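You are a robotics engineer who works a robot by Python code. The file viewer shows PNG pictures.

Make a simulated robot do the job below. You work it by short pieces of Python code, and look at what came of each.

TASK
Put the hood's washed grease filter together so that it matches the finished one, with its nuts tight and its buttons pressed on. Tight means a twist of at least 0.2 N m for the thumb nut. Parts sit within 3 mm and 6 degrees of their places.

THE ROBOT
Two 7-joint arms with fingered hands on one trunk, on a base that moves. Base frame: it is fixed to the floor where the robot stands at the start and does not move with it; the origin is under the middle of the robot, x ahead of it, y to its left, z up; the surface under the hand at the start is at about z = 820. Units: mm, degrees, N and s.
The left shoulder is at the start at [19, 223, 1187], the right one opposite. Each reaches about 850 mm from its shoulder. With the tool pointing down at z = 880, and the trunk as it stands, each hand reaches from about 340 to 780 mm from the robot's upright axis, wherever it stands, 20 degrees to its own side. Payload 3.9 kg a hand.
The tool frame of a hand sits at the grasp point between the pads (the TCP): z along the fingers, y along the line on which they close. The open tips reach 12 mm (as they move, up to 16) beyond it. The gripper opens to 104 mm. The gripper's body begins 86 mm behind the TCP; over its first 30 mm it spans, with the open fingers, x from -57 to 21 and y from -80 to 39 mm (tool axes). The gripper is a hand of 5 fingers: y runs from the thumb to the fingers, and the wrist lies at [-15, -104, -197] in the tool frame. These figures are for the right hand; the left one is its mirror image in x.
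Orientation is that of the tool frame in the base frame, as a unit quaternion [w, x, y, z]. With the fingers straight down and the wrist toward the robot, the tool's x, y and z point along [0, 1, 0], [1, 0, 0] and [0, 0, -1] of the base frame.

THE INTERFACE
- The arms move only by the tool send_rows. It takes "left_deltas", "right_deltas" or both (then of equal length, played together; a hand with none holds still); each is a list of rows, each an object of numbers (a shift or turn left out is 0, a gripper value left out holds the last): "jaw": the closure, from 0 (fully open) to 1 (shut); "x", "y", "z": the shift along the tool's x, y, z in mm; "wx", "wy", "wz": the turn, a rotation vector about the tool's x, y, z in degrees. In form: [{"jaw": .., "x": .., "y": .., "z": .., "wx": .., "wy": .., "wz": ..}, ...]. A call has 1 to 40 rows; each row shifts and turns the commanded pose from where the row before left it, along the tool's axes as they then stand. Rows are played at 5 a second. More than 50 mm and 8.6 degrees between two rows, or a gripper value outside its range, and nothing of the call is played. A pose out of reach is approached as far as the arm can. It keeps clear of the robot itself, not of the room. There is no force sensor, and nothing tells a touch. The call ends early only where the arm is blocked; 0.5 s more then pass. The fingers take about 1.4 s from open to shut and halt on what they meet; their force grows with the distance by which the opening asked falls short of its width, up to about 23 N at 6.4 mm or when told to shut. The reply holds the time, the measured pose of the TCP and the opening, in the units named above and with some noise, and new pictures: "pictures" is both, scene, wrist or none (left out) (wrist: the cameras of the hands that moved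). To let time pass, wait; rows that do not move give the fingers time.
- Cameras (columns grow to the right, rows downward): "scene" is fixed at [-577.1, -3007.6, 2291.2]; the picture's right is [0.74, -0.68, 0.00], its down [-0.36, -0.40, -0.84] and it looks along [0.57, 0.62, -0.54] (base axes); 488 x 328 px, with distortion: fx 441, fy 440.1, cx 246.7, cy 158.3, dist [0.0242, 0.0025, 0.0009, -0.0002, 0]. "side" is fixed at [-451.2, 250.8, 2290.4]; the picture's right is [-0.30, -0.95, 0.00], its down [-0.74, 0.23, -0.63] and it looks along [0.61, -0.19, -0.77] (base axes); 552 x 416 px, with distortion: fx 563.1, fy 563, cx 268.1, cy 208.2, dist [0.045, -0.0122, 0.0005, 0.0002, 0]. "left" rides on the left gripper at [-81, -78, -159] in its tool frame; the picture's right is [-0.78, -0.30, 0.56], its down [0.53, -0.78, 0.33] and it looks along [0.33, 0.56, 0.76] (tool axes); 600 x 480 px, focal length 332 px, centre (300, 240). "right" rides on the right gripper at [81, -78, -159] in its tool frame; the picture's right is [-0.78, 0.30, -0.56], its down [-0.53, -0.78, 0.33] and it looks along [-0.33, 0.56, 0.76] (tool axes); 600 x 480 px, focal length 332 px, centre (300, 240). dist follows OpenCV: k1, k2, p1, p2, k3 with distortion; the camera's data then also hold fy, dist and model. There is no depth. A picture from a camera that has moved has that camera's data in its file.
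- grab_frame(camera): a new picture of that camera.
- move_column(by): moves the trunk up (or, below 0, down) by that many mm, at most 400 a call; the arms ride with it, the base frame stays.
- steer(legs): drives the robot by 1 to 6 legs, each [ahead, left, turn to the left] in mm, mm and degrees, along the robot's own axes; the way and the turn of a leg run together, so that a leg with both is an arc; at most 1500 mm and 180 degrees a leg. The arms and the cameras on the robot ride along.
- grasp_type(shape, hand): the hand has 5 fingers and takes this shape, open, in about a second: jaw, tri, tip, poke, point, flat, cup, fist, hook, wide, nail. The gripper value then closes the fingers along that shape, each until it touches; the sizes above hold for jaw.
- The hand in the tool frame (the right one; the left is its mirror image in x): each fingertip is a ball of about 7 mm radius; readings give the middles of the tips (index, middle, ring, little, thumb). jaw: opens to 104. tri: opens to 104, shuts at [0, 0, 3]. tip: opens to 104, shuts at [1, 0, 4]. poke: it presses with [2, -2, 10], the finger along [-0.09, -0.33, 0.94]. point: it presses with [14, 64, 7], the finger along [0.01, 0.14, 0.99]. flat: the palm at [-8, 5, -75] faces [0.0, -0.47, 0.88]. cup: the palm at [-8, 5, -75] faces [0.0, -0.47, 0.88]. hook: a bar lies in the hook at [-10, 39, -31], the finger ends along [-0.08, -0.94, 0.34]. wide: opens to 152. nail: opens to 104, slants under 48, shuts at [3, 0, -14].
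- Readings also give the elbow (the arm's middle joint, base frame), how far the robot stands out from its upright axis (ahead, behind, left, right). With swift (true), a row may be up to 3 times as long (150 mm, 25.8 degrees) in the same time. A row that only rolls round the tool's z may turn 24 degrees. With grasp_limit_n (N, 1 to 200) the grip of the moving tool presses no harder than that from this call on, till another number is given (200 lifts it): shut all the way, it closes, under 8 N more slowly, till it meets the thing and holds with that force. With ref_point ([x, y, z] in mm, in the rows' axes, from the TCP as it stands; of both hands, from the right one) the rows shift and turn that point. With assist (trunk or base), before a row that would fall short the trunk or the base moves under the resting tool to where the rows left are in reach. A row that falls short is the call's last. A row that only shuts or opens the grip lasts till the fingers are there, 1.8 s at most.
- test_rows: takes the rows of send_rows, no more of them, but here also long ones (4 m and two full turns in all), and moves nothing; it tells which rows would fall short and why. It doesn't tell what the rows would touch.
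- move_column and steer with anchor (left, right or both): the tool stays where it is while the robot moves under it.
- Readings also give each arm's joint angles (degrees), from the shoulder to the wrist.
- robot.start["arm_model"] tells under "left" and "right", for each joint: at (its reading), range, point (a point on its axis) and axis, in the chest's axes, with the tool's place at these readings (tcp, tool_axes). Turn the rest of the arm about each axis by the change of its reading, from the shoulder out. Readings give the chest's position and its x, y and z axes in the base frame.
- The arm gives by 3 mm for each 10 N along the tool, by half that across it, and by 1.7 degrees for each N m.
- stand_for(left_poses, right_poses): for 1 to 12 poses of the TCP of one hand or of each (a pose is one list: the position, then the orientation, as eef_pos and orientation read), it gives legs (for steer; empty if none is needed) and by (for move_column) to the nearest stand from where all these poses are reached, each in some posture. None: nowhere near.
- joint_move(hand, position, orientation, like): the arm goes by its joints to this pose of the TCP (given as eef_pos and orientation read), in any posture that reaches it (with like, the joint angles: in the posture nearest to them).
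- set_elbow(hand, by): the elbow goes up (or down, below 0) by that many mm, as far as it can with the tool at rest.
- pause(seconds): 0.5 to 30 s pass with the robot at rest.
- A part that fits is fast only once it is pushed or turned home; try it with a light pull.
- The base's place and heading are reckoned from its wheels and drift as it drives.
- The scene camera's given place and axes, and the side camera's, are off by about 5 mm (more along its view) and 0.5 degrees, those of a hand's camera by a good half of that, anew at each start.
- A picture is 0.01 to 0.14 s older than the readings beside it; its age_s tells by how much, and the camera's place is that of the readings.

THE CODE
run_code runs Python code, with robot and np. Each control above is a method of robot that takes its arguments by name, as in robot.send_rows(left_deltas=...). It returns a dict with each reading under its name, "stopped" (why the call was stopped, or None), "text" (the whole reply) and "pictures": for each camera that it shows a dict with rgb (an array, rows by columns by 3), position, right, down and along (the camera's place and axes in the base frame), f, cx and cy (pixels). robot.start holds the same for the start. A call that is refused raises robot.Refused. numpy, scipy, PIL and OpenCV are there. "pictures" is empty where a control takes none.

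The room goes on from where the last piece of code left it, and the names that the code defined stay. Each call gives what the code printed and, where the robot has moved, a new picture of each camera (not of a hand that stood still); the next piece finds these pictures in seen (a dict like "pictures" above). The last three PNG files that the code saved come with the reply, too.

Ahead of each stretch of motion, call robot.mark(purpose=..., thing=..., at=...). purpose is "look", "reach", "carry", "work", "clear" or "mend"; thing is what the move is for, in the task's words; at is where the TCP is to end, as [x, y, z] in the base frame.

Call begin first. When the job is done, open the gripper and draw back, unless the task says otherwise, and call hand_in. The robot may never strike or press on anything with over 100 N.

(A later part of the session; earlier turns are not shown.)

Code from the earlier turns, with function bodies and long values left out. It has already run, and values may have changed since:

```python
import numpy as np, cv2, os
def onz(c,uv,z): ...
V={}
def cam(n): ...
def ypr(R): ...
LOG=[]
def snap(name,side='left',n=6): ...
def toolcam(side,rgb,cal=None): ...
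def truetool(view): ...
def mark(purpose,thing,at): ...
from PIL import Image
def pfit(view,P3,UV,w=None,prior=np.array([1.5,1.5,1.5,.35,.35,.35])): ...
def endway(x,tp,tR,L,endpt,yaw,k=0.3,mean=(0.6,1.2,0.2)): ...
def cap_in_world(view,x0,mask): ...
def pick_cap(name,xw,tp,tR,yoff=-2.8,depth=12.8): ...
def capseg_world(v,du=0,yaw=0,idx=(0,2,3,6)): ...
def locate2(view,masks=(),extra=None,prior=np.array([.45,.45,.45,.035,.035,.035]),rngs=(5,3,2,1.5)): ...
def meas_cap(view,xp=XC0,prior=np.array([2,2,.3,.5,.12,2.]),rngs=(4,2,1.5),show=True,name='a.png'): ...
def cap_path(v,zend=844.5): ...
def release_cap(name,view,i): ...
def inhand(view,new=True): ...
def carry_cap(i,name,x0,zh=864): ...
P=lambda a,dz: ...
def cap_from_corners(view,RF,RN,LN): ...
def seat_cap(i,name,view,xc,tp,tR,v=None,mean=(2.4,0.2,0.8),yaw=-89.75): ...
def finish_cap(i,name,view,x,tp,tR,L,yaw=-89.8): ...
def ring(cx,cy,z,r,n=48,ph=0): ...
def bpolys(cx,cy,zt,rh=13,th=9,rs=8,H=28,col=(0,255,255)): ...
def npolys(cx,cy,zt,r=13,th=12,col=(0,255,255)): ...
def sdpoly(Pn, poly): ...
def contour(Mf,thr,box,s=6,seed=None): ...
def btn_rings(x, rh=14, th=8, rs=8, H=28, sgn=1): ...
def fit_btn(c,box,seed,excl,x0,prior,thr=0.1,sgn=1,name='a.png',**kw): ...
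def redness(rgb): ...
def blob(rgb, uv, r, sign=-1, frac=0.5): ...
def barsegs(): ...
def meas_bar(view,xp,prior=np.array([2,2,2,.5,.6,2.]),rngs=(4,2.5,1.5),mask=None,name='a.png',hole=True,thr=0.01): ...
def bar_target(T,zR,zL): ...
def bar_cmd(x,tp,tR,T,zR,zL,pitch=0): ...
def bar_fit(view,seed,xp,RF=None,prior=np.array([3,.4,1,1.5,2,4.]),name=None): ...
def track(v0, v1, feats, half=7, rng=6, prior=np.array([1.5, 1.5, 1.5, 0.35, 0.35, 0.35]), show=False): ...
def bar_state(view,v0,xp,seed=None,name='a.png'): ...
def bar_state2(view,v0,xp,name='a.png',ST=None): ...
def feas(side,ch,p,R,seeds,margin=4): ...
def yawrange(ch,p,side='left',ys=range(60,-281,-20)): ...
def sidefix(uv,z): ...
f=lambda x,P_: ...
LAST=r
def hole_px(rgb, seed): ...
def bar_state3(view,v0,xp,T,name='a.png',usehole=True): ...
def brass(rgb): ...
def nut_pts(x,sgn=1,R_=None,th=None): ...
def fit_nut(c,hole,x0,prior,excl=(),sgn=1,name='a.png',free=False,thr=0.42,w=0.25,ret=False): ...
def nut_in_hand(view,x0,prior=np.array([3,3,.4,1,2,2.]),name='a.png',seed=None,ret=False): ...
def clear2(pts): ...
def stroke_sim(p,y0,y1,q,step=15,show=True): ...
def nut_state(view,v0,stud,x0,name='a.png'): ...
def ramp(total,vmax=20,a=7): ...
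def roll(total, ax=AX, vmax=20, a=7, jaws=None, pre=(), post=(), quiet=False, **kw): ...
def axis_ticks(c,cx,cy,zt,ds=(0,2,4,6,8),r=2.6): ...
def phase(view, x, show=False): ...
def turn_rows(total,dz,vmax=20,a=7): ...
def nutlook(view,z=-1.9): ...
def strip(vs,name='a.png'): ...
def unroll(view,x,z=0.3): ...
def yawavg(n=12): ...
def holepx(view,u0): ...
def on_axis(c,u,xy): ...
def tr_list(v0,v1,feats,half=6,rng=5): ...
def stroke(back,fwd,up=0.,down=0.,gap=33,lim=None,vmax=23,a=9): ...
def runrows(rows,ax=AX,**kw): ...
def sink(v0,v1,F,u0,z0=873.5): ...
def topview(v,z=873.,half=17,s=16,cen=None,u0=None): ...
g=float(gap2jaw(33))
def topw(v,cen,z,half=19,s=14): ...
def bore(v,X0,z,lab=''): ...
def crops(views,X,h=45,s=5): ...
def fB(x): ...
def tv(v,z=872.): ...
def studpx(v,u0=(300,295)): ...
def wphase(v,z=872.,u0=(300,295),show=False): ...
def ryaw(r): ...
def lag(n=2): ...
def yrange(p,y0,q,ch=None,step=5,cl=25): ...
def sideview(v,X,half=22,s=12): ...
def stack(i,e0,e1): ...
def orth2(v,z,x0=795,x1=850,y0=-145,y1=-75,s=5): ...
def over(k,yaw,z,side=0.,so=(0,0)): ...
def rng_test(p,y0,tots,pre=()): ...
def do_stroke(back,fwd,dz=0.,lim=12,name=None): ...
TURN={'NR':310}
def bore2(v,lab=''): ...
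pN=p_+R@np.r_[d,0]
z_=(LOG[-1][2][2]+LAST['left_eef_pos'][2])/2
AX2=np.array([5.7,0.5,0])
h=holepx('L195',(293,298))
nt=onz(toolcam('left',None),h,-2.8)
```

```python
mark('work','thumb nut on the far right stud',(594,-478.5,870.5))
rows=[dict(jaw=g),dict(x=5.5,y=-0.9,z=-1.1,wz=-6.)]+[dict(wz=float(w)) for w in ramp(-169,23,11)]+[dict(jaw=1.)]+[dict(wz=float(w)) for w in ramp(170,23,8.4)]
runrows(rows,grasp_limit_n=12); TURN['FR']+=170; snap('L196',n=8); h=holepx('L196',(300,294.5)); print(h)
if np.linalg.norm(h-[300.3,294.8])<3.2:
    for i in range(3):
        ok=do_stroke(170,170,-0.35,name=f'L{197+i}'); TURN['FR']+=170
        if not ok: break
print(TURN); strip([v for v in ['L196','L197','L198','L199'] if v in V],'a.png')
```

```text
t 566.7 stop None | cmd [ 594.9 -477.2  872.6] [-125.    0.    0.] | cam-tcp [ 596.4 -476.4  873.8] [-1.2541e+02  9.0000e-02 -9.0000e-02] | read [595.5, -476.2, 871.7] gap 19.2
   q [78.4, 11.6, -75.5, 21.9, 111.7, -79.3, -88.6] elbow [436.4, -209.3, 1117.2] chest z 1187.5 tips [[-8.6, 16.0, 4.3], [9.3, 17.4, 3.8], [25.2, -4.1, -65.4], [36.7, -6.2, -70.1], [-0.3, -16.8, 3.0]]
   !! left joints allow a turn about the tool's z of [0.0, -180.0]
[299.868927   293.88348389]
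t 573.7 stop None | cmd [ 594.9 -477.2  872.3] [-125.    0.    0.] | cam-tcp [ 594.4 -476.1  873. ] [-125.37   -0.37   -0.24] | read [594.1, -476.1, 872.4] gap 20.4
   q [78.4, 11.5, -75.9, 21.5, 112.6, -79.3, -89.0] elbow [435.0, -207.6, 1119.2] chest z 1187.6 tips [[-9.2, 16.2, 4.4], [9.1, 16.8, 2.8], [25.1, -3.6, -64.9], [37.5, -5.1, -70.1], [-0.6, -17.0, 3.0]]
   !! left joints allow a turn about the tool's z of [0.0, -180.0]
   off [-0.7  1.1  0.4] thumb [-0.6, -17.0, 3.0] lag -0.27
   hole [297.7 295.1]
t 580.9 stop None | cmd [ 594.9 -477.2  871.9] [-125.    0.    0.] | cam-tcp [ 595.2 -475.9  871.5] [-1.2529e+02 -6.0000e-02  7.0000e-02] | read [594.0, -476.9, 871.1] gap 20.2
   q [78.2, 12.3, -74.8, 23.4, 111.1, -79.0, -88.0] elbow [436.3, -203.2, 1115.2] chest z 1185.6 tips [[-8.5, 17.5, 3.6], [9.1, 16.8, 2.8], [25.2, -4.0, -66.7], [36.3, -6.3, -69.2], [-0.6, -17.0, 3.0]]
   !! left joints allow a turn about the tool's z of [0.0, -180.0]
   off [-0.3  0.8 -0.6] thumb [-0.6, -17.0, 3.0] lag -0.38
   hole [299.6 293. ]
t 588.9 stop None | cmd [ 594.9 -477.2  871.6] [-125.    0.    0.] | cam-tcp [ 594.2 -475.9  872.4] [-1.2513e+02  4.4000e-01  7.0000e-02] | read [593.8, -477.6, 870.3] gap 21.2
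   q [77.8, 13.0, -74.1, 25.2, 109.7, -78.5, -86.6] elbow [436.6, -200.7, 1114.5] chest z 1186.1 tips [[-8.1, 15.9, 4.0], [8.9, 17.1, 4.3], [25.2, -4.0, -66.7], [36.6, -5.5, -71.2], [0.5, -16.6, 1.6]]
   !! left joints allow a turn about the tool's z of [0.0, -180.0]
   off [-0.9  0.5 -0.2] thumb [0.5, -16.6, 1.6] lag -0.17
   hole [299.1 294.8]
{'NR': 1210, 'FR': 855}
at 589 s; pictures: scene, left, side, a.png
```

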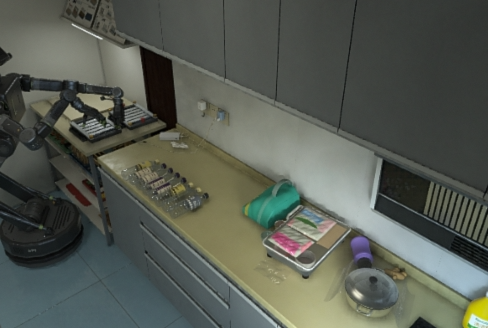

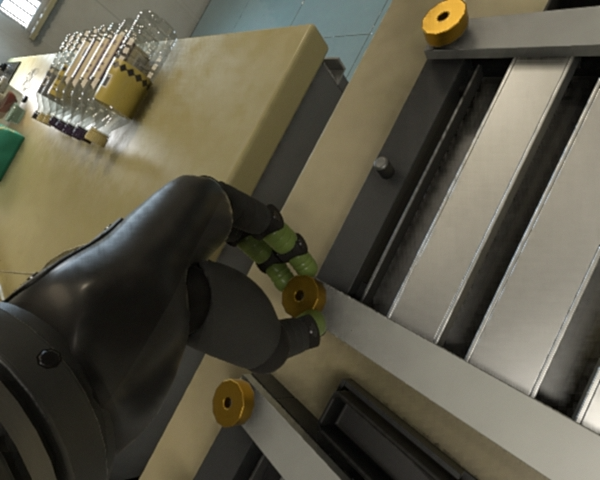

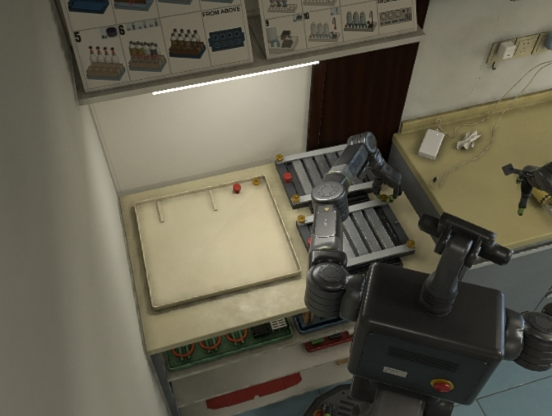

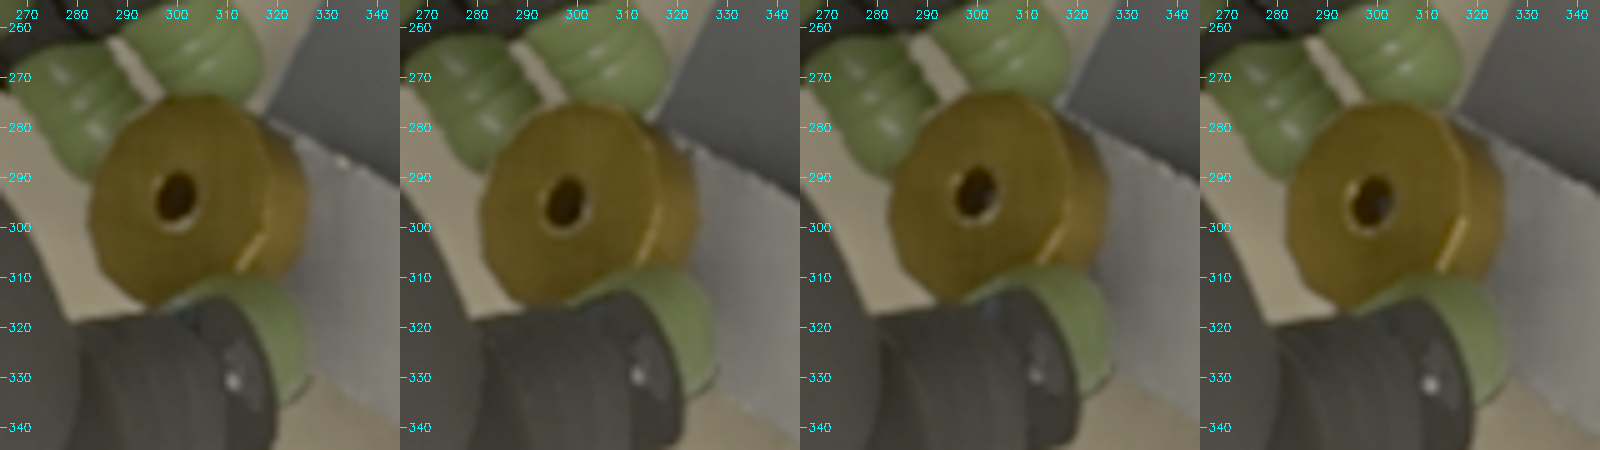

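```python
for i in range(3):
    ok=do_stroke(170,170,-0.4,name=f'L{200+i}'); TURN['FR']+=170
    if not ok: break
print(TURN)
a=[bore2(v,l) for v,l in (('L154','885'),('L157','1140'),('L159','1425'),('L161','1650'))]
b=[bore2(v,'') for v in ('L199','L200','L201','L202') if v in V]
while len(b)<4: b.append(np.zeros_like(a[0]))
Image.fromarray(np.vstack([np.hstack(a),np.hstack(b)])).save('a.png')
```

```text
t 596.3 stop None | cmd [ 594.9 -477.2  871.2] [-125.    0.    0.] | cam-tcp [ 595.3 -475.6  870.8] [-1.2519e+02  4.0000e-02  1.9000e-01] | read [594.0, -477.5, 870.5] gap 20.1
   q [78.1, 13.1, -75.5, 25.0, 111.6, -78.3, -87.3] elbow [435.8, -199.3, 1114.7] chest z 1186.1 tips [[-7.4, 16.7, 3.5], [10.0, 17.9, 2.3], [24.6, -5.6, -65.0], [37.1, -5.6, -69.9], [1.3, -16.2, 3.0]]
   !! left joints allow a turn about the tool's z of [0.0, -180.0]
   off [-0.3  0.7 -0.5] thumb [1.3, -16.2, 3.0] lag -0.28
   hole [299.2 294.7]
t 603.7 stop None | cmd [ 594.9 -477.2  870.8] [-125.    0.    0.] | cam-tcp [ 595.5 -475.8  870.6] [-1.2512e+02 -2.0000e-02  9.0000e-02] | read [594.3, -477.7, 870.2] gap 18.4
   q [77.9, 12.4, -74.6, 23.6, 110.9, -78.7, -87.9] elbow [436.5, -204.2, 1116.9] chest z 1187.5 tips [[-8.9, 16.1, 3.9], [9.1, 16.8, 4.4], [24.4, -4.0, -66.5], [36.8, -7.0, -70.3], [0.4, -16.9, 3.6]]
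   !! left joints allow a turn about the tool's z of [0.0, -180.0]
   off [ 0.   0.4 -0.4] thumb [0.4, -16.9, 3.6] lag -0.17
   hole [300.4 294.5]
t 611.0 stop None | cmd [ 594.9 -477.2  870.4] [-125.    0.    0.] | cam-tcp [ 593.9 -476.9  871.4] [-1.2497e+02 -1.0000e-01 -1.3000e-01] | read [594.6, -476.0, 870.9] gap 20.5
   q [77.8, 12.3, -75.0, 23.4, 111.3, -78.6, -87.9] elbow [436.5, -204.4, 1113.2] chest z 1187.8 tips [[-8.9, 16.1, 3.9], [9.1, 16.8, 4.4], [24.4, -4.0, -66.5], [37.4, -4.5, -71.4], [-0.1, -17.8, 2.3]]
   !! left joints allow a turn about the tool's z of [0.0, -180.0]
   off [-0.6  0.8  0.8] thumb [-0.1, -17.8, 2.3] lag -0.02
   hole [299.5 295. ]
{'NR': 1210, 'FR': 1365}
hole px [299.73 294.33] nut [ 3.14  1.26 -2.51 14.98 -0.06  0.08 13.1  10.  ] bottom [ 3.16  1.28 12.49] rms 0.64 n 100
hole px [298.81 294.69] nut [ 3.54  1.08 -2.49 12.63 -0.03  0.03 13.1  10.  ] bottom [ 3.55  1.09 12.51] rms 0.69 n 100
hole px [298.69 295.01] nut [ 3.65  0.84 -2.49 17.26 -0.02  0.04 13.1  10.  ] bottom [ 3.66  0.85 12.51] rms 0.77 n 98
hole px [300.38 294.44] nut [ 2.430e+00  5.600e-01 -2.490e+00  1.303e+01 -1.000e-02  1.000e-02
  1.310e+01  1.000e+01] bottom [ 2.43  0.56 12.51] rms 0.81 n 99
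hole px [299.08 294.84] nut [ 3.77  1.04 -2.5   9.55 -0.02  0.03 13.1  10.  ] bottom [ 3.78  1.04 12.5 ] rms 0.34 n 97
hole px [299.23 294.69] nut [ 3.350e+00  8.900e-01 -2.480e+00  2.056e+01  3.000e-02  2.000e-02
  1.310e+01  1.000e+01] bottom [ 3.35  0.88 12.52] rms 0.55 n 101
hole px [300.4  294.48] nut [ 2.770e+00  5.400e-01 -2.470e+00  1.317e+01  4.000e-02  1.000e-02
  1.310e+01  1.000e+01] bottom [ 2.77  0.53 12.53] rms 0.35 n 95
hole px [299.49 294.99] nut [ 3.35  0.53 -2.49  1.23  0.03  0.03 13.1  10.  ] bottom [ 3.36  0.52 12.51] rms 0.35 n 96
at 611 s; pictures: scene, side, a.png
```

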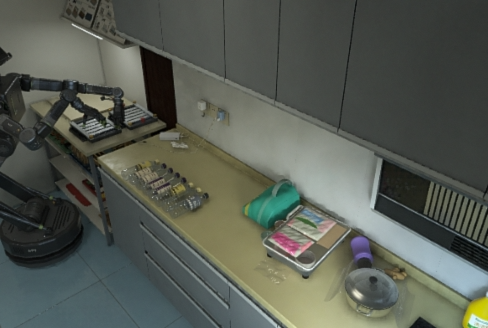

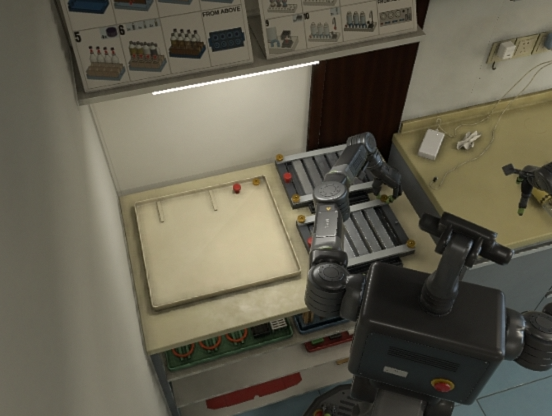

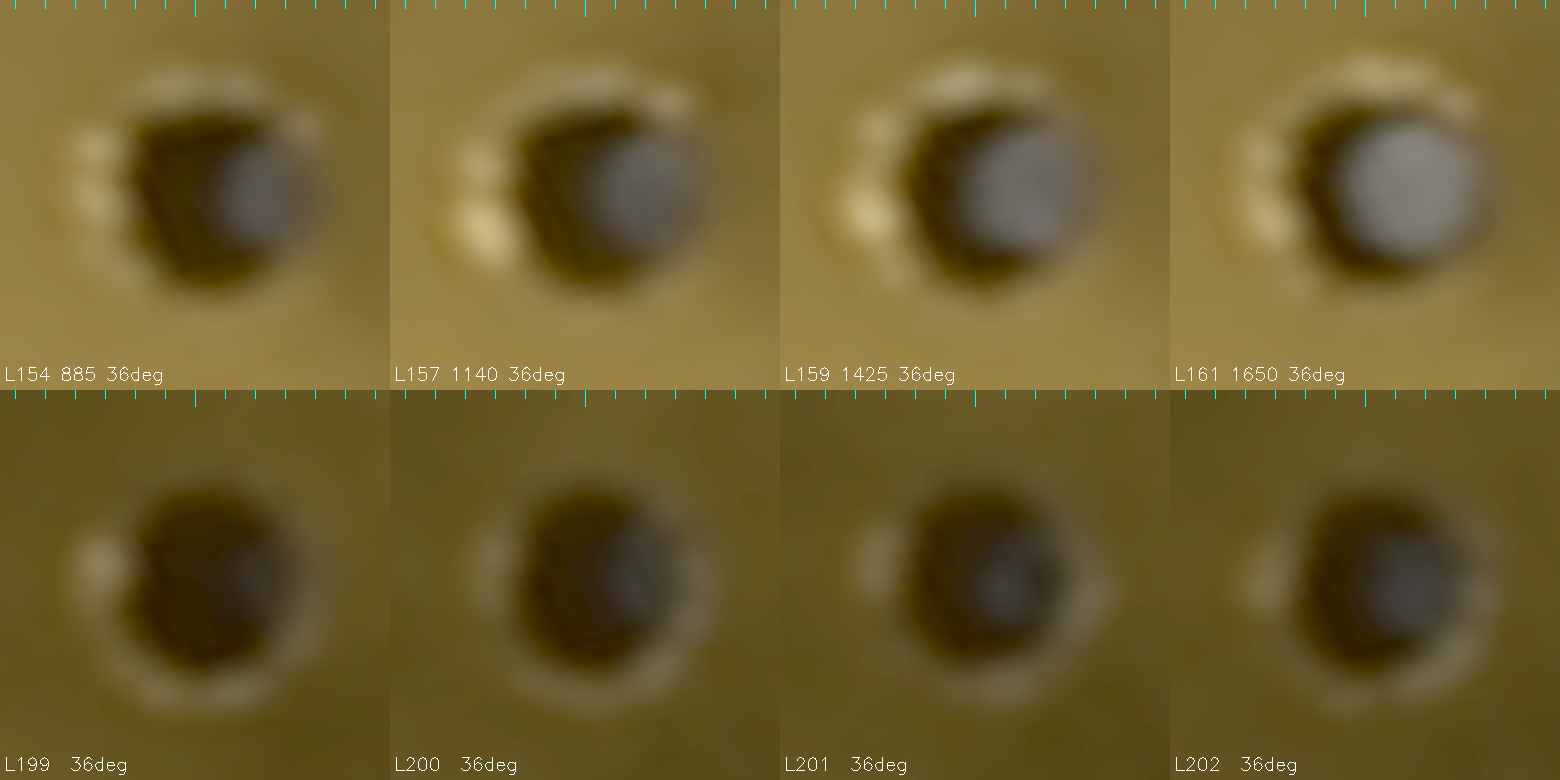

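```python
NV=[203]
def nxt(n=10):
    v=f'L{NV[0]}'; NV[0]+=1; snap(v,n=n); return v
def feel():
    l=LOG[-1]; r=l[1]; dv=(l[2]+np.array(r['left_eef_pos']))/2-l[4][0]; y=ypr(l[4][1])[0]
    lg=((ryaw(r)-y+180)%360-180+(ypr(l[3])[0]-y+180)%360-180)/2; dt=l[4][1].T@dv
    print(f'   yaw {y:.0f} off(tool) {dt.round(1)} thumb {r["left_fingertips"][4]} lag {lg:.2f}'); return dt,r['left_fingertips'][4][0],lg
def tighten(back,steps,dz=0.,pre=None):
    if pre is None:
        rb=[dict(wz=float(w)) for w in ramp(-back,23,8.4)]; rb[0]['z']=-dz/2; rb[-1]['z']=-dz/2; pre=[dict(jaw=g)]+rb
    pre=pre+[dict(jaw=1.)]; vs=[]; tot=0
    for s_ in steps:
        runrows(pre+[dict(wz=float(w)) for w in ramp(s_,14,7)],grasp_limit_n=200); pre=[]; tot+=s_
        dt,tx,lg=feel(); vs.append(nxt())
        if tx<-3.5 or abs(dt[2])>2.5: break
    Image.fromarray(np.hstack([tv(v,873.) for v in vs[-3:]])).save('a.png'); print(vs,tot); return tot
mark('work','thumb nut on the far right stud',(594,-478.5,870))
TURN['FR']+=tighten(170,(50,40,40,40),-0.3)
```

```text
t 617.1 stop None | cmd [ 592.8 -478.8  870. ] [-5.  0.  0.] | cam-tcp [ 591.9 -478.2  871.6] [-5.68 -0.33  0.2 ] | read [591.6, -478.7, 871.0] gap 20.0
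   q [78.7, 22.0, -90.7, 75.5, 41.7, -78.5, 88.8] elbow [453.7, -153.2, 1118.4] chest z 1188.1 tips [[-8.2, 17.0, 3.8], [9.3, 17.6, 3.6], [24.7, -4.6, -64.6], [37.3, -4.5, -69.9], [-0.7, -14.4, 2.6]]
   !! left joints allow a turn about the tool's z of [120.0, -60.0]
   yaw -5 off(tool) [ 0.2 -1.1 -1.3] thumb [-0.7, -14.4, 2.6] lag -0.64
t 618.4 stop None | cmd [ 593.  -477.8  870. ] [-45.   0.   0.] | cam-tcp [ 592.3 -476.2  871.5] [-4.49e+01 -3.00e-02  9.00e-02] | read [593.0, -475.6, 869.9] gap 18.9
   q [79.5, 31.7, -91.9, 79.3, 53.7, -52.0, 48.5] elbow [466.2, -98.4, 1125.9] chest z 1188.0 tips [[-8.2, 17.0, 3.8], [9.8, 16.6, 3.6], [24.7, -4.6, -64.6], [37.3, -4.5, -69.9], [0.6, -15.5, 2.0]]
   !! left joints allow a turn about the tool's z of [80.0, -100.0]
   yaw -45 off(tool) [ 1.1 -1.6 -0.6] thumb [0.6, -15.5, 2.0] lag 0.06
t 619.8 stop None | cmd [ 593.9 -477.1  870. ] [-85.   0.   0.] | cam-tcp [ 594.1 -475.9  870.9] [-85.1    0.1    0.26] | read [593.9, -475.5, 869.9] gap 18.9
   q [78.1, 31.3, -86.8, 65.1, 95.3, -46.6, -24.5] elbow [463.7, -101.7, 1117.6] chest z 1185.2 tips [[-8.2, 17.0, 3.8], [9.8, 16.6, 3.6], [24.7, -4.6, -64.6], [37.3, -4.5, -69.9], [0.6, -15.5, 2.0]]
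   !! left joints allow a turn about the tool's z of [40.0, -140.0]
   yaw -85 off(tool) [ 0.3 -1.4 -0.4] thumb [0.6, -15.5, 2.0] lag -0.14
t 621.0 stop None | cmd [ 594.9 -477.2  870. ] [-125.    0.    0.] | cam-tcp [ 596.3 -475.6  870. ] [-1.2505e+02  8.0000e-02 -2.0000e-02] | read [595.8, -476.6, 869.1] gap 18.9
   q [78.1, 12.9, -75.2, 24.6, 111.3, -78.5, -87.2] elbow [437.4, -202.4, 1112.4] chest z 1184.9 tips [[-8.2, 17.0, 3.8], [10.3, 15.8, 3.1], [24.7, -4.6, -64.6], [37.3, -4.5, -69.9], [-1.4, -15.4, 2.1]]
   !! left joints allow a turn about the tool's z of [0.0, -180.0]
   yaw -125 off(tool) [ 0.3 -1.6  0.5] thumb [-1.4, -15.4, 2.1] lag -0.11
['L203', 'L204', 'L205', 'L206'] 170
at 621 s; pictures: scene, side, a.png
```

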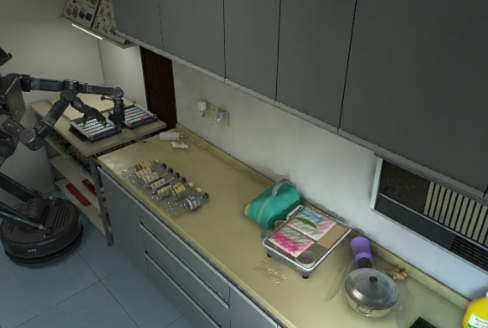

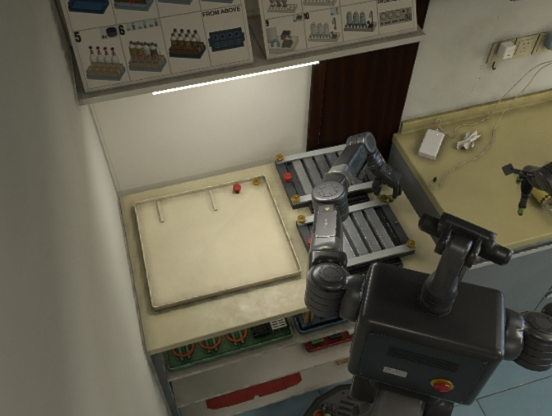

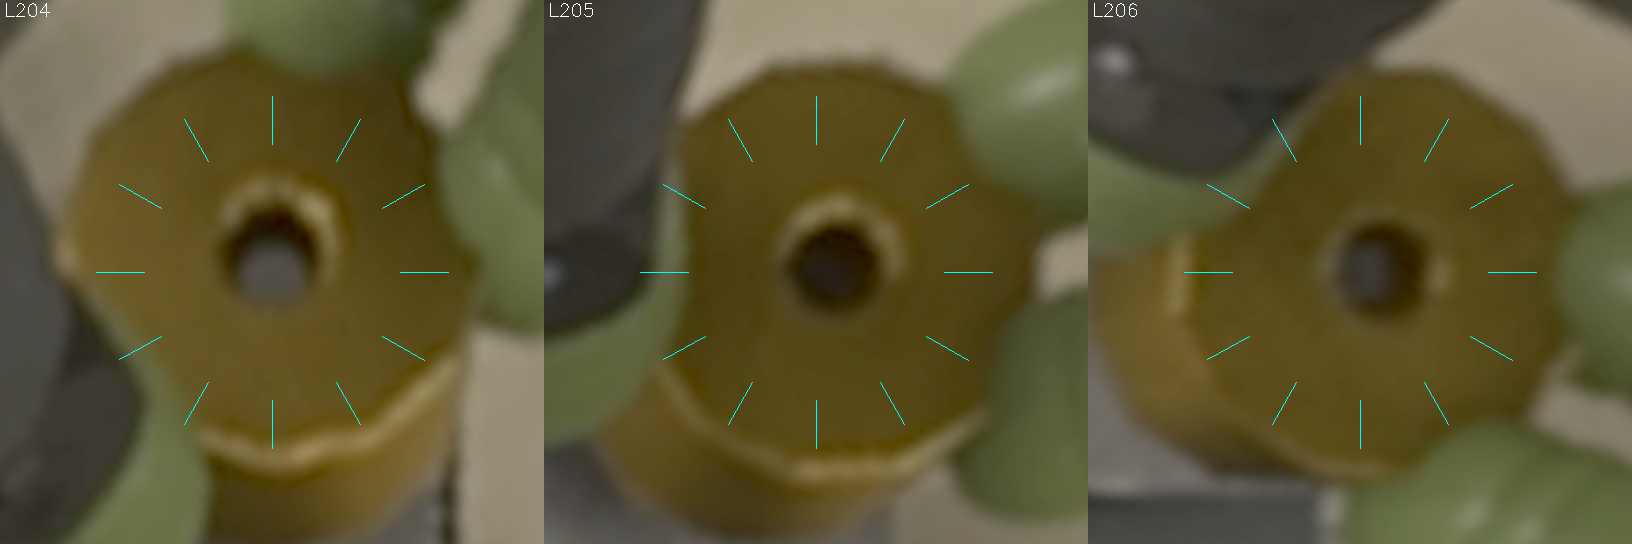

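```python
TURN['FR']+=tighten(120,(40,40,40),0.); print(TURN)
```

```text
t 627.0 stop None | cmd [ 593.  -477.8  870. ] [-45.   0.   0.] | cam-tcp [ 591.2 -478.3  870.7] [-44.91  -0.28   0.26] | read [590.8, -477.4, 870.3] gap 19.7
   q [74.3, 31.4, -83.4, 79.3, 50.0, -55.9, 45.1] elbow [459.5, -97.9, 1101.5] chest z 1186.7 tips [[-8.4, 15.6, 4.2], [9.0, 18.0, 3.2], [25.1, -4.2, -66.1], [37.3, -4.5, -69.9], [-4.3, -15.7, 2.0]]
   !! left joints allow a turn about the tool's z of [80.0, -100.0]
   yaw -45 off(tool) [-1.5 -1.3 -0.5] thumb [-4.3, -15.7, 2.0] lag 0.13
['L207'] 40
{'NR': 1210, 'FR': 1575}
at 627 s; pictures: scene, left, side, a.png
```

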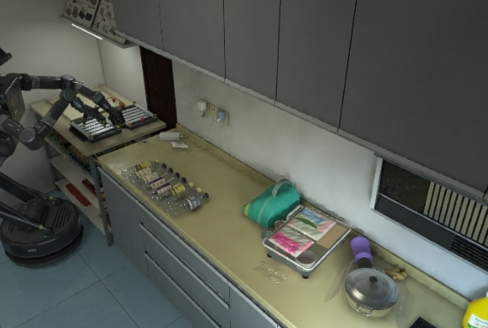

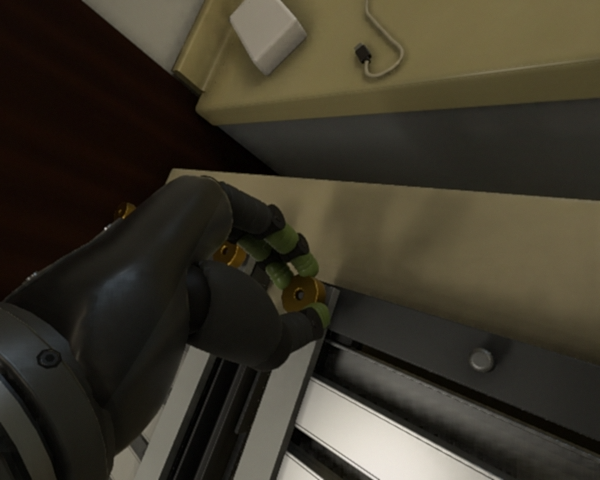

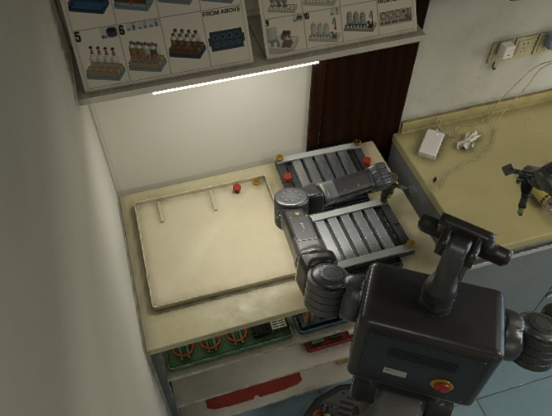

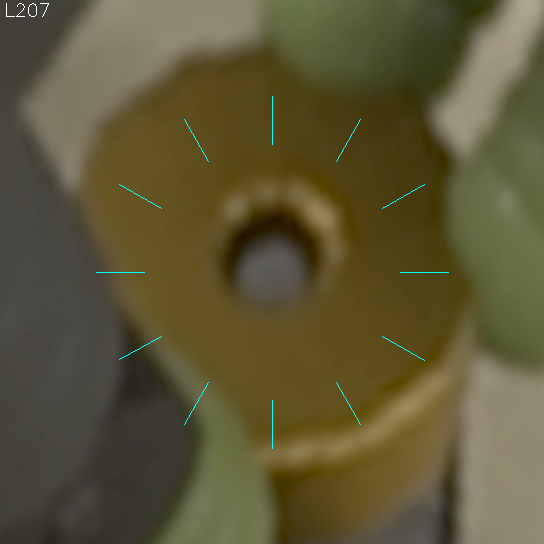

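```python
runrows([dict(wz=float(w)) for w in ramp(22,8,5)]); feel(); v=nxt()
Image.fromarray(np.hstack([tv(v_,873.) for v_ in ['L204','L207',v]])).save('a.png')
```

```text
t 628.2 stop None | cmd [ 593.4 -477.3  870. ] [-67.   0.   0.] | cam-tcp [ 591.8 -477.1  870.7] [-66.97   0.2    0.31] | read [592.4, -477.4, 870.4] gap 18.9
   q [74.7, 32.6, -82.5, 73.4, 70.9, -47.6, 9.3] elbow [460.3, -91.2, 1104.5] chest z 1186.4 tips [[-10.4, 15.1, 4.0], [9.0, 18.0, 3.2], [25.1, -4.2, -66.1], [37.3, -4.5, -69.9], [-2.1, -14.8, 1.9]]
   !! left joints allow a turn about the tool's z of [60.0, -120.0]
   yaw -67 off(tool) [-1.2 -0.6 -0.5] thumb [-2.1, -14.8, 1.9] lag 0.05
at 628 s; pictures: scene, left, side, a.png
```

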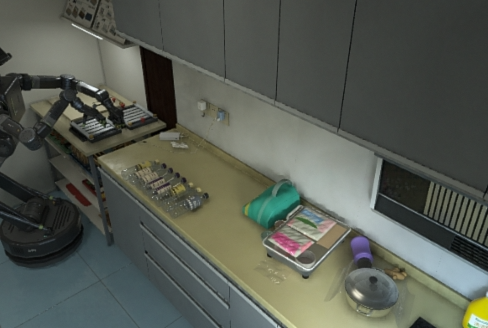

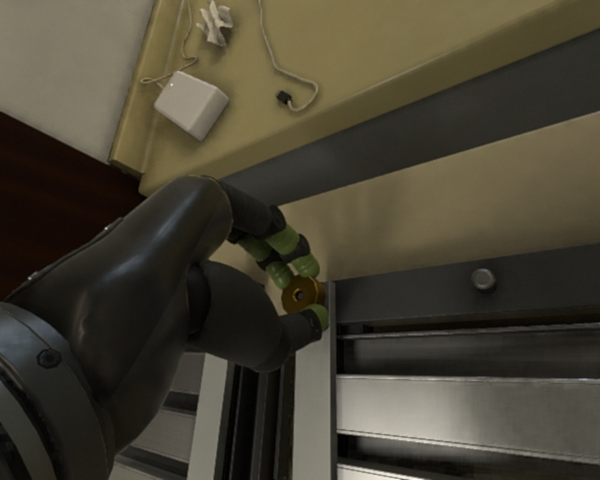

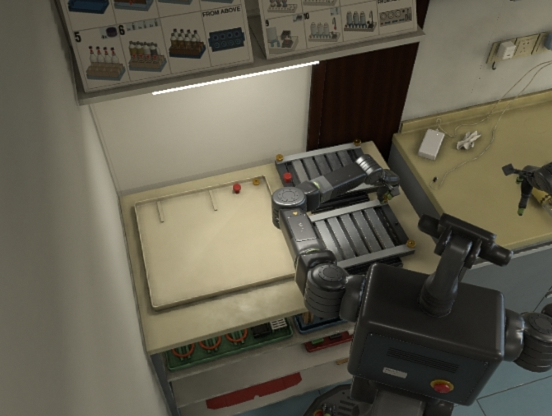

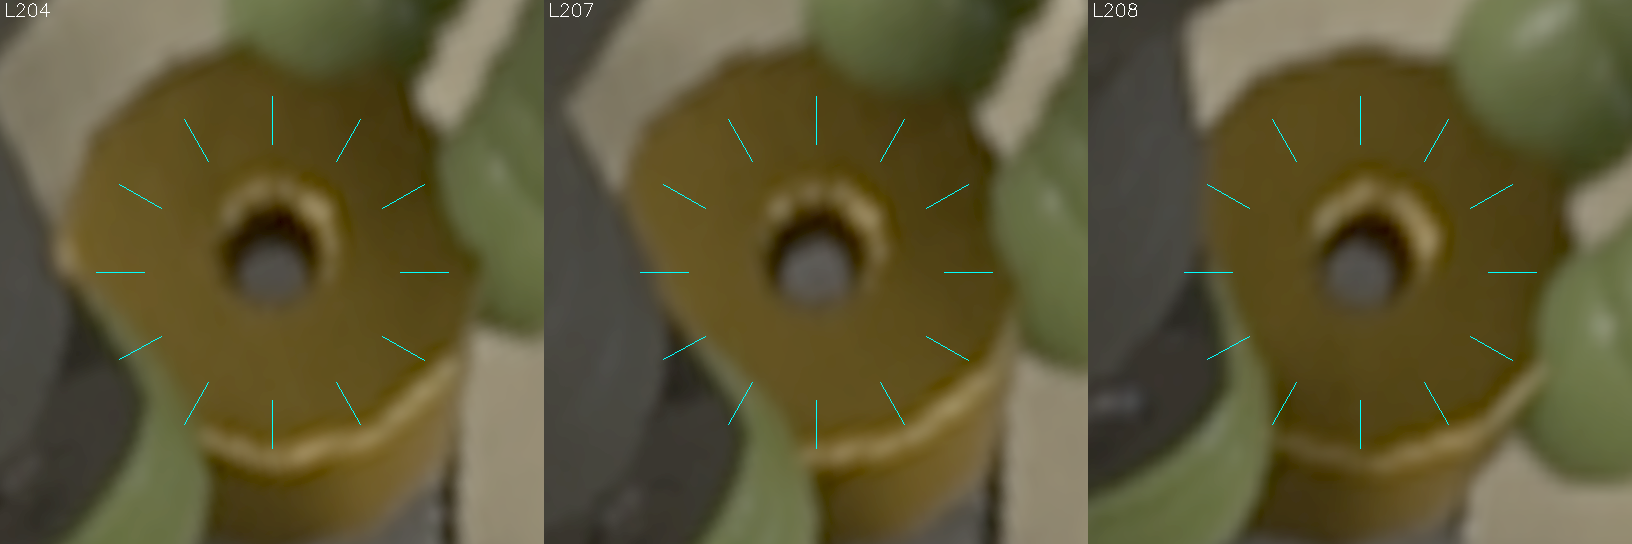

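```python
vs=[]
for s_ in (30,28):
    runrows([dict(wz=float(w)) for w in ramp(s_,10,6)]); dt,tx,lg=feel(); vs.append(nxt())
    if tx<-5 or abs(dt[2])>2.5: break
Image.fromarray(np.hstack([tv(v_,873.) for v_ in ['L208']+vs])).save('a.png'); print([wphase(v_,873.) for v_ in ['L206','L207','L208']+vs])
```

```text
t 629.4 stop None | cmd [ 594.2 -477.1  870. ] [-97.   0.   0.] | cam-tcp [ 592.2 -475.2  870.7] [-9.666e+01  8.000e-02  2.800e-01] | read [591.5, -475.8, 870.6] gap 19.2
   q [72.7, 27.6, -74.1, 57.3, 96.6, -57.3, -43.5] elbow [455.2, -118.0, 1094.2] chest z 1186.4 tips [[-8.3, 15.2, 3.9], [9.0, 18.0, 3.2], [25.1, -4.2, -66.1], [37.3, -4.5, -69.9], [-1.9, -16.7, 2.1]]
   !! left joints allow a turn about the tool's z of [30.0, -150.0]
   yaw -97 off(tool) [-2.5 -1.3 -0.6] thumb [-1.9, -16.7, 2.1] lag 0.35
t 630.7 stop None | cmd [ 594.9 -477.2  870. ] [-125.    0.    0.] | cam-tcp [ 594.1 -482.1  871.6] [-1.2522e+02 -1.1000e-01  7.4000e-01] | read [591.2, -483.7, 871.2] gap 11.0
   q [76.7, 12.4, -68.6, 25.3, 105.0, -79.0, -86.7] elbow [437.0, -205.4, 1110.6] chest z 1187.2 tips [[-7.5, 10.4, 3.1], [7.8, 12.3, 3.2], [25.1, -4.2, -66.1], [37.3, -4.5, -69.9], [9.4, 7.1, -6.0]]
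   !! left joints allow a turn about the tool's z of [0.0, -180.0]
   yaw -125 off(tool) [ 1.4  6.  -1.4] thumb [9.4, 7.1, -6.0] lag -0.25
[(np.float32(14.6), np.float32(0.25)), (np.float32(22.1), np.float32(0.14)), (np.float32(3.7), np.float32(0.3)), (np.float32(4.9), np.float32(0.13)), (np.float32(1.4), np.float32(0.07))]
at 631 s; pictures: scene, left, side, a.png
```

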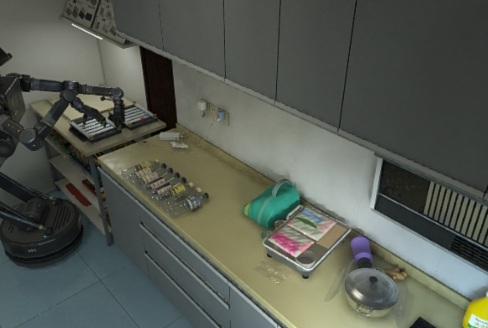

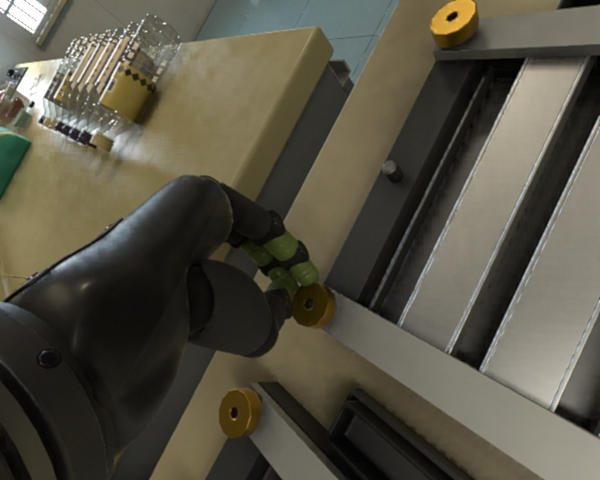

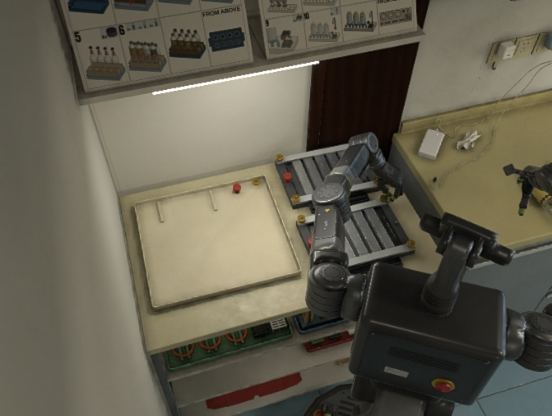

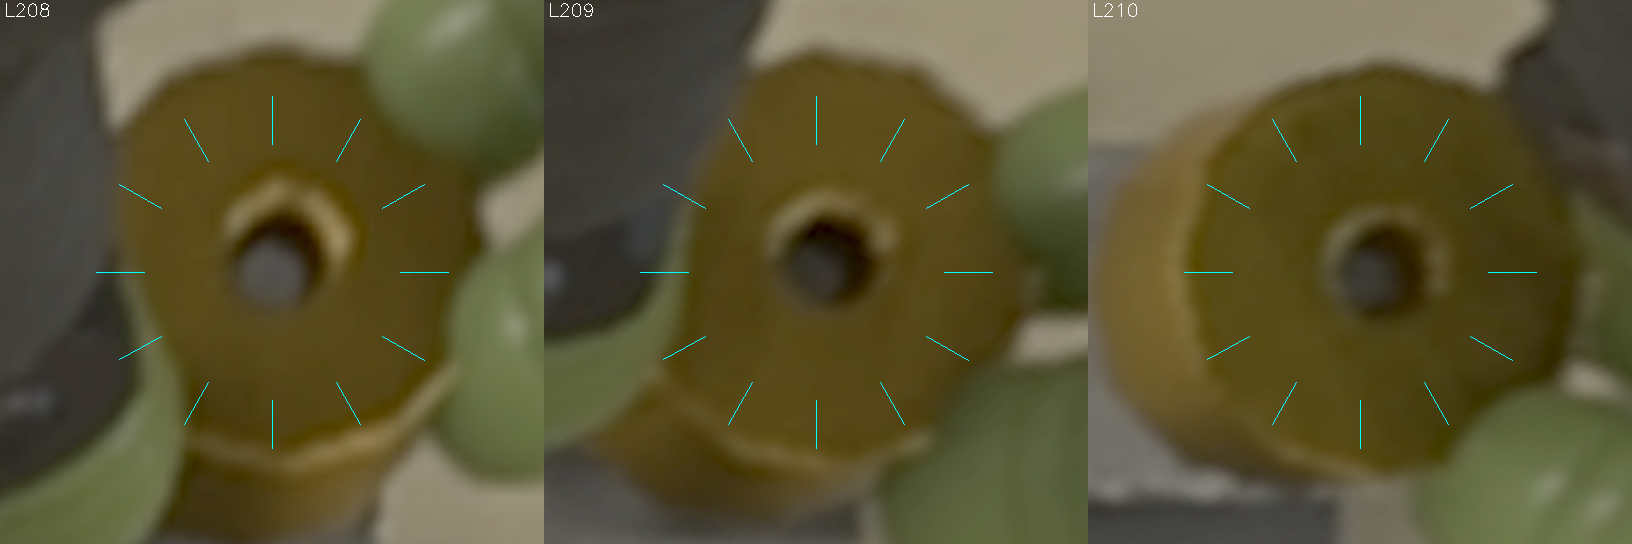

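```python
mark('mend','thumb nut on the far right stud',(594,-478.5,884))
runrows([dict(y=5.,z=-1.),dict(y=3.,z=-6.),dict(z=-7.),dict(y=-3.,z=-1.,jaw=g),dict(jaw=g),dict(y=-5.)]); v=nxt()
c=cam(v); tp,tR=truetool(v); h=studpx(v,(313,298)); X=onz(c,h,873); print(h,X.round(1),(tR.T@(X-tp)).round(1))
Image.fromarray(np.hstack([tv('L209',873.),topview(v,z=873,cen=X)])).save('a.png')
```

```text
t 632.6 stop None | cmd [ 594.9 -477.2  885. ] [-125.    0.    0.] | cam-tcp [ 595.7 -476.4  885. ] [-1.2517e+02  2.0000e-02  1.1000e-01] | read [593.6, -476.8, 885.8] gap 33.4
   q [77.6, 13.4, -68.1, 26.8, 104.3, -80.6, -84.9] elbow [437.3, -199.3, 1112.7] chest z 1186.9 tips [[-9.2, 22.5, 3.8], [9.9, 23.5, 3.4], [24.5, -5.4, -55.5], [35.4, -8.6, -61.7], [0.1, -25.0, 2.7]]
   !! left joints allow a turn about the tool's z of [0.0, -180.0]
[316.  300.5] [ 597.1 -475.9  873. ] [ 0.8 -1.2 12. ]
at 633 s; pictures: scene, left, side, a.png
```

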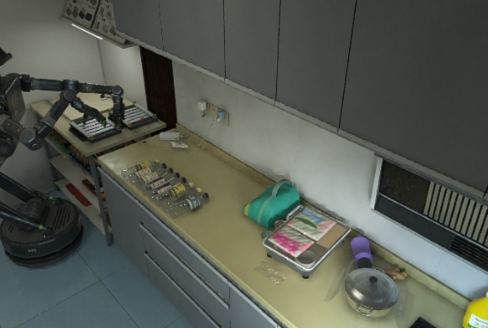

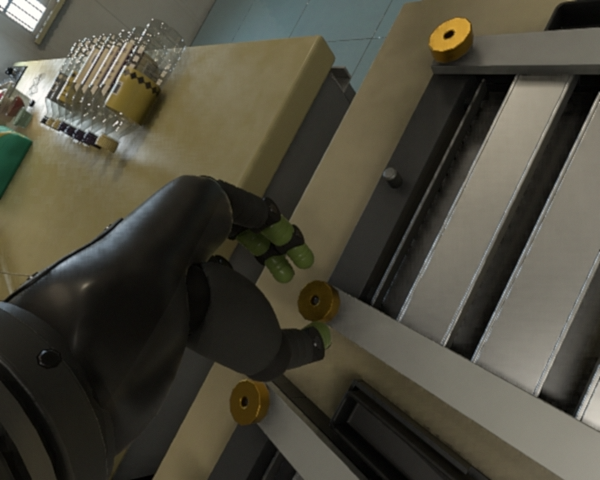

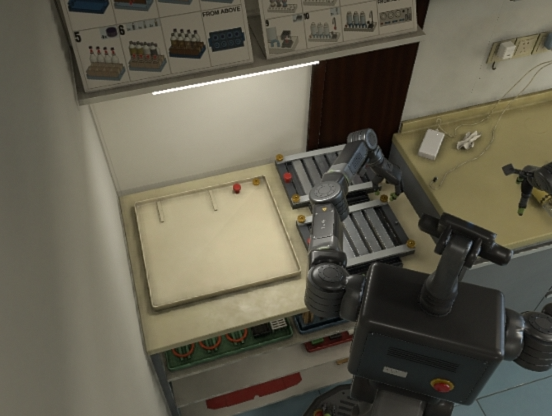

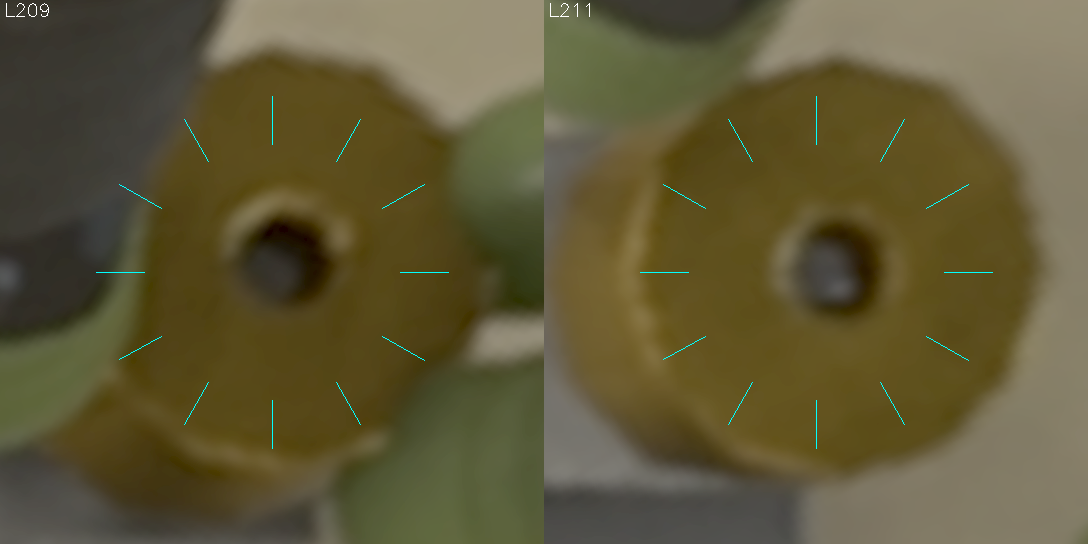

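```python
mark('work','thumb nut on the far right stud',(594,-477.5,870))
AXT=np.array([0.3,0.3,0])
runrows([dict(x=-0.8,y=-1.5,wz=-6.),dict(wz=-15.),dict(wz=-15.),dict(wz=-8.,z=5.),dict(wz=-4.,z=6.),dict(wz=-2.,z=4.2),dict(jaw=1.)]+[dict(wz=float(w)) for w in ramp(35,8,5)],ax=AXT,grasp_limit_n=200); feel(); v=nxt()
Image.fromarray(np.hstack([topview('L211',z=873,cen=X),tv(v,873.)])).save('a.png'); print(wphase('L211',873.,u0=(315,300)),wphase(v,873.))
```

```text
t 637.0 stop None | cmd [ 595.  -475.6  869.8] [-110.    0.    0.] | cam-tcp [ 595.8 -474.3  870.3] [-109.78    0.35    0.35] | read [595.2, -476.4, 869.7] gap 18.4
   q [73.3, 22.3, -71.3, 45.4, 102.3, -66.5, -63.7] elbow [451.4, -146.1, 1097.3] chest z 1189.5 tips [[-9.0, 15.8, 3.7], [10.1, 17.1, 3.4], [24.7, -3.7, -66.2], [37.1, -5.3, -70.3], [-5.6, -14.2, 2.3]]
   !! left joints allow a turn about the tool's z of [10.0, -170.0]
   yaw -110 off(tool) [ 0.4 -0.4 -0.2] thumb [-5.6, -14.2, 2.3] lag 0.20
(np.float32(29.1), np.float32(0.26)) (np.float32(28.5), np.float32(0.15))
at 637 s; pictures: scene, left, side, a.png
```

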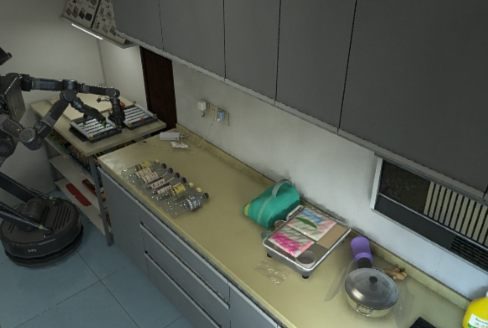

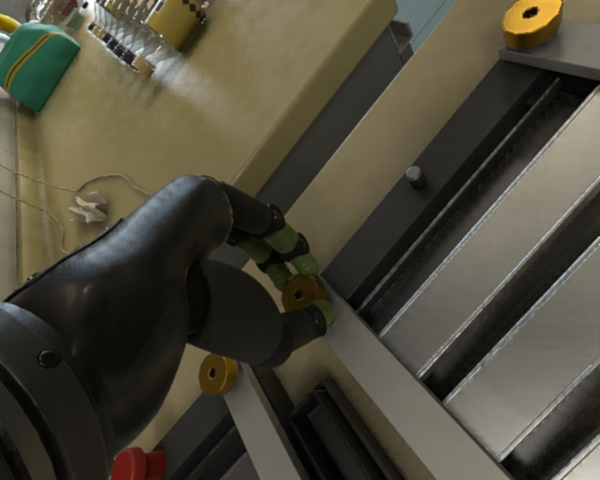

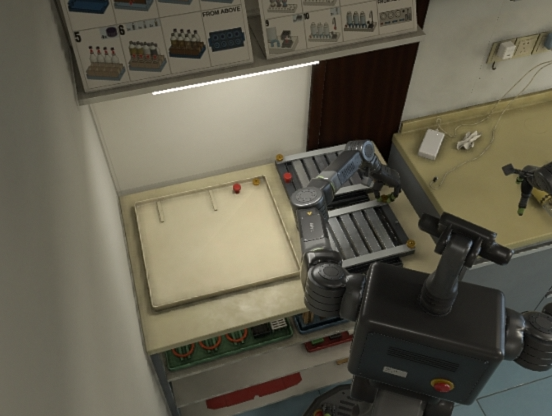

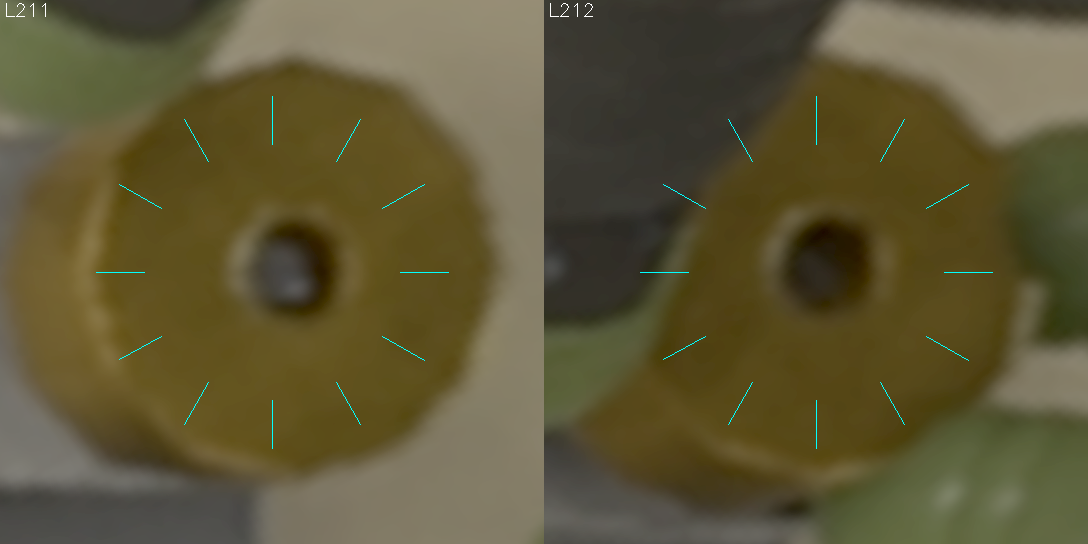

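```python
runrows([dict(x=-1.3,wz=2.),dict(x=-1.3,wz=2.),dict()],ax=AXT); feel(); v=nxt()
Image.fromarray(np.hstack([tv('L212',873.),tv(v,873.)])).save('a.png'); print(wphase(v,873.))
```

```text
t 638.1 stop None | cmd [ 592.6 -474.6  869.8] [-114.    0.    0.] | cam-tcp [ 589.2 -472.2  870.3] [-1.1409e+02  2.1000e-01  4.0000e-02] | read [587.2, -472.8, 868.7] gap 18.6
   q [73.4, 21.0, -70.6, 42.9, 103.4, -69.6, -68.7] elbow [448.5, -155.7, 1096.2] chest z 1188.3 tips [[-8.8, 10.6, 1.8], [9.4, 18.3, 4.0], [24.7, -3.7, -66.2], [37.1, -5.3, -70.3], [-0.8, -14.3, 2.6]]
   !! left joints allow a turn about the tool's z of [10.0, -170.0]
   yaw -114 off(tool) [-4.9 -0.1  0.4] thumb [-0.8, -14.3, 2.6] lag -0.05
(np.float32(29.5), np.float32(0.3))
at 638 s; pictures: scene, left, side, a.png
```

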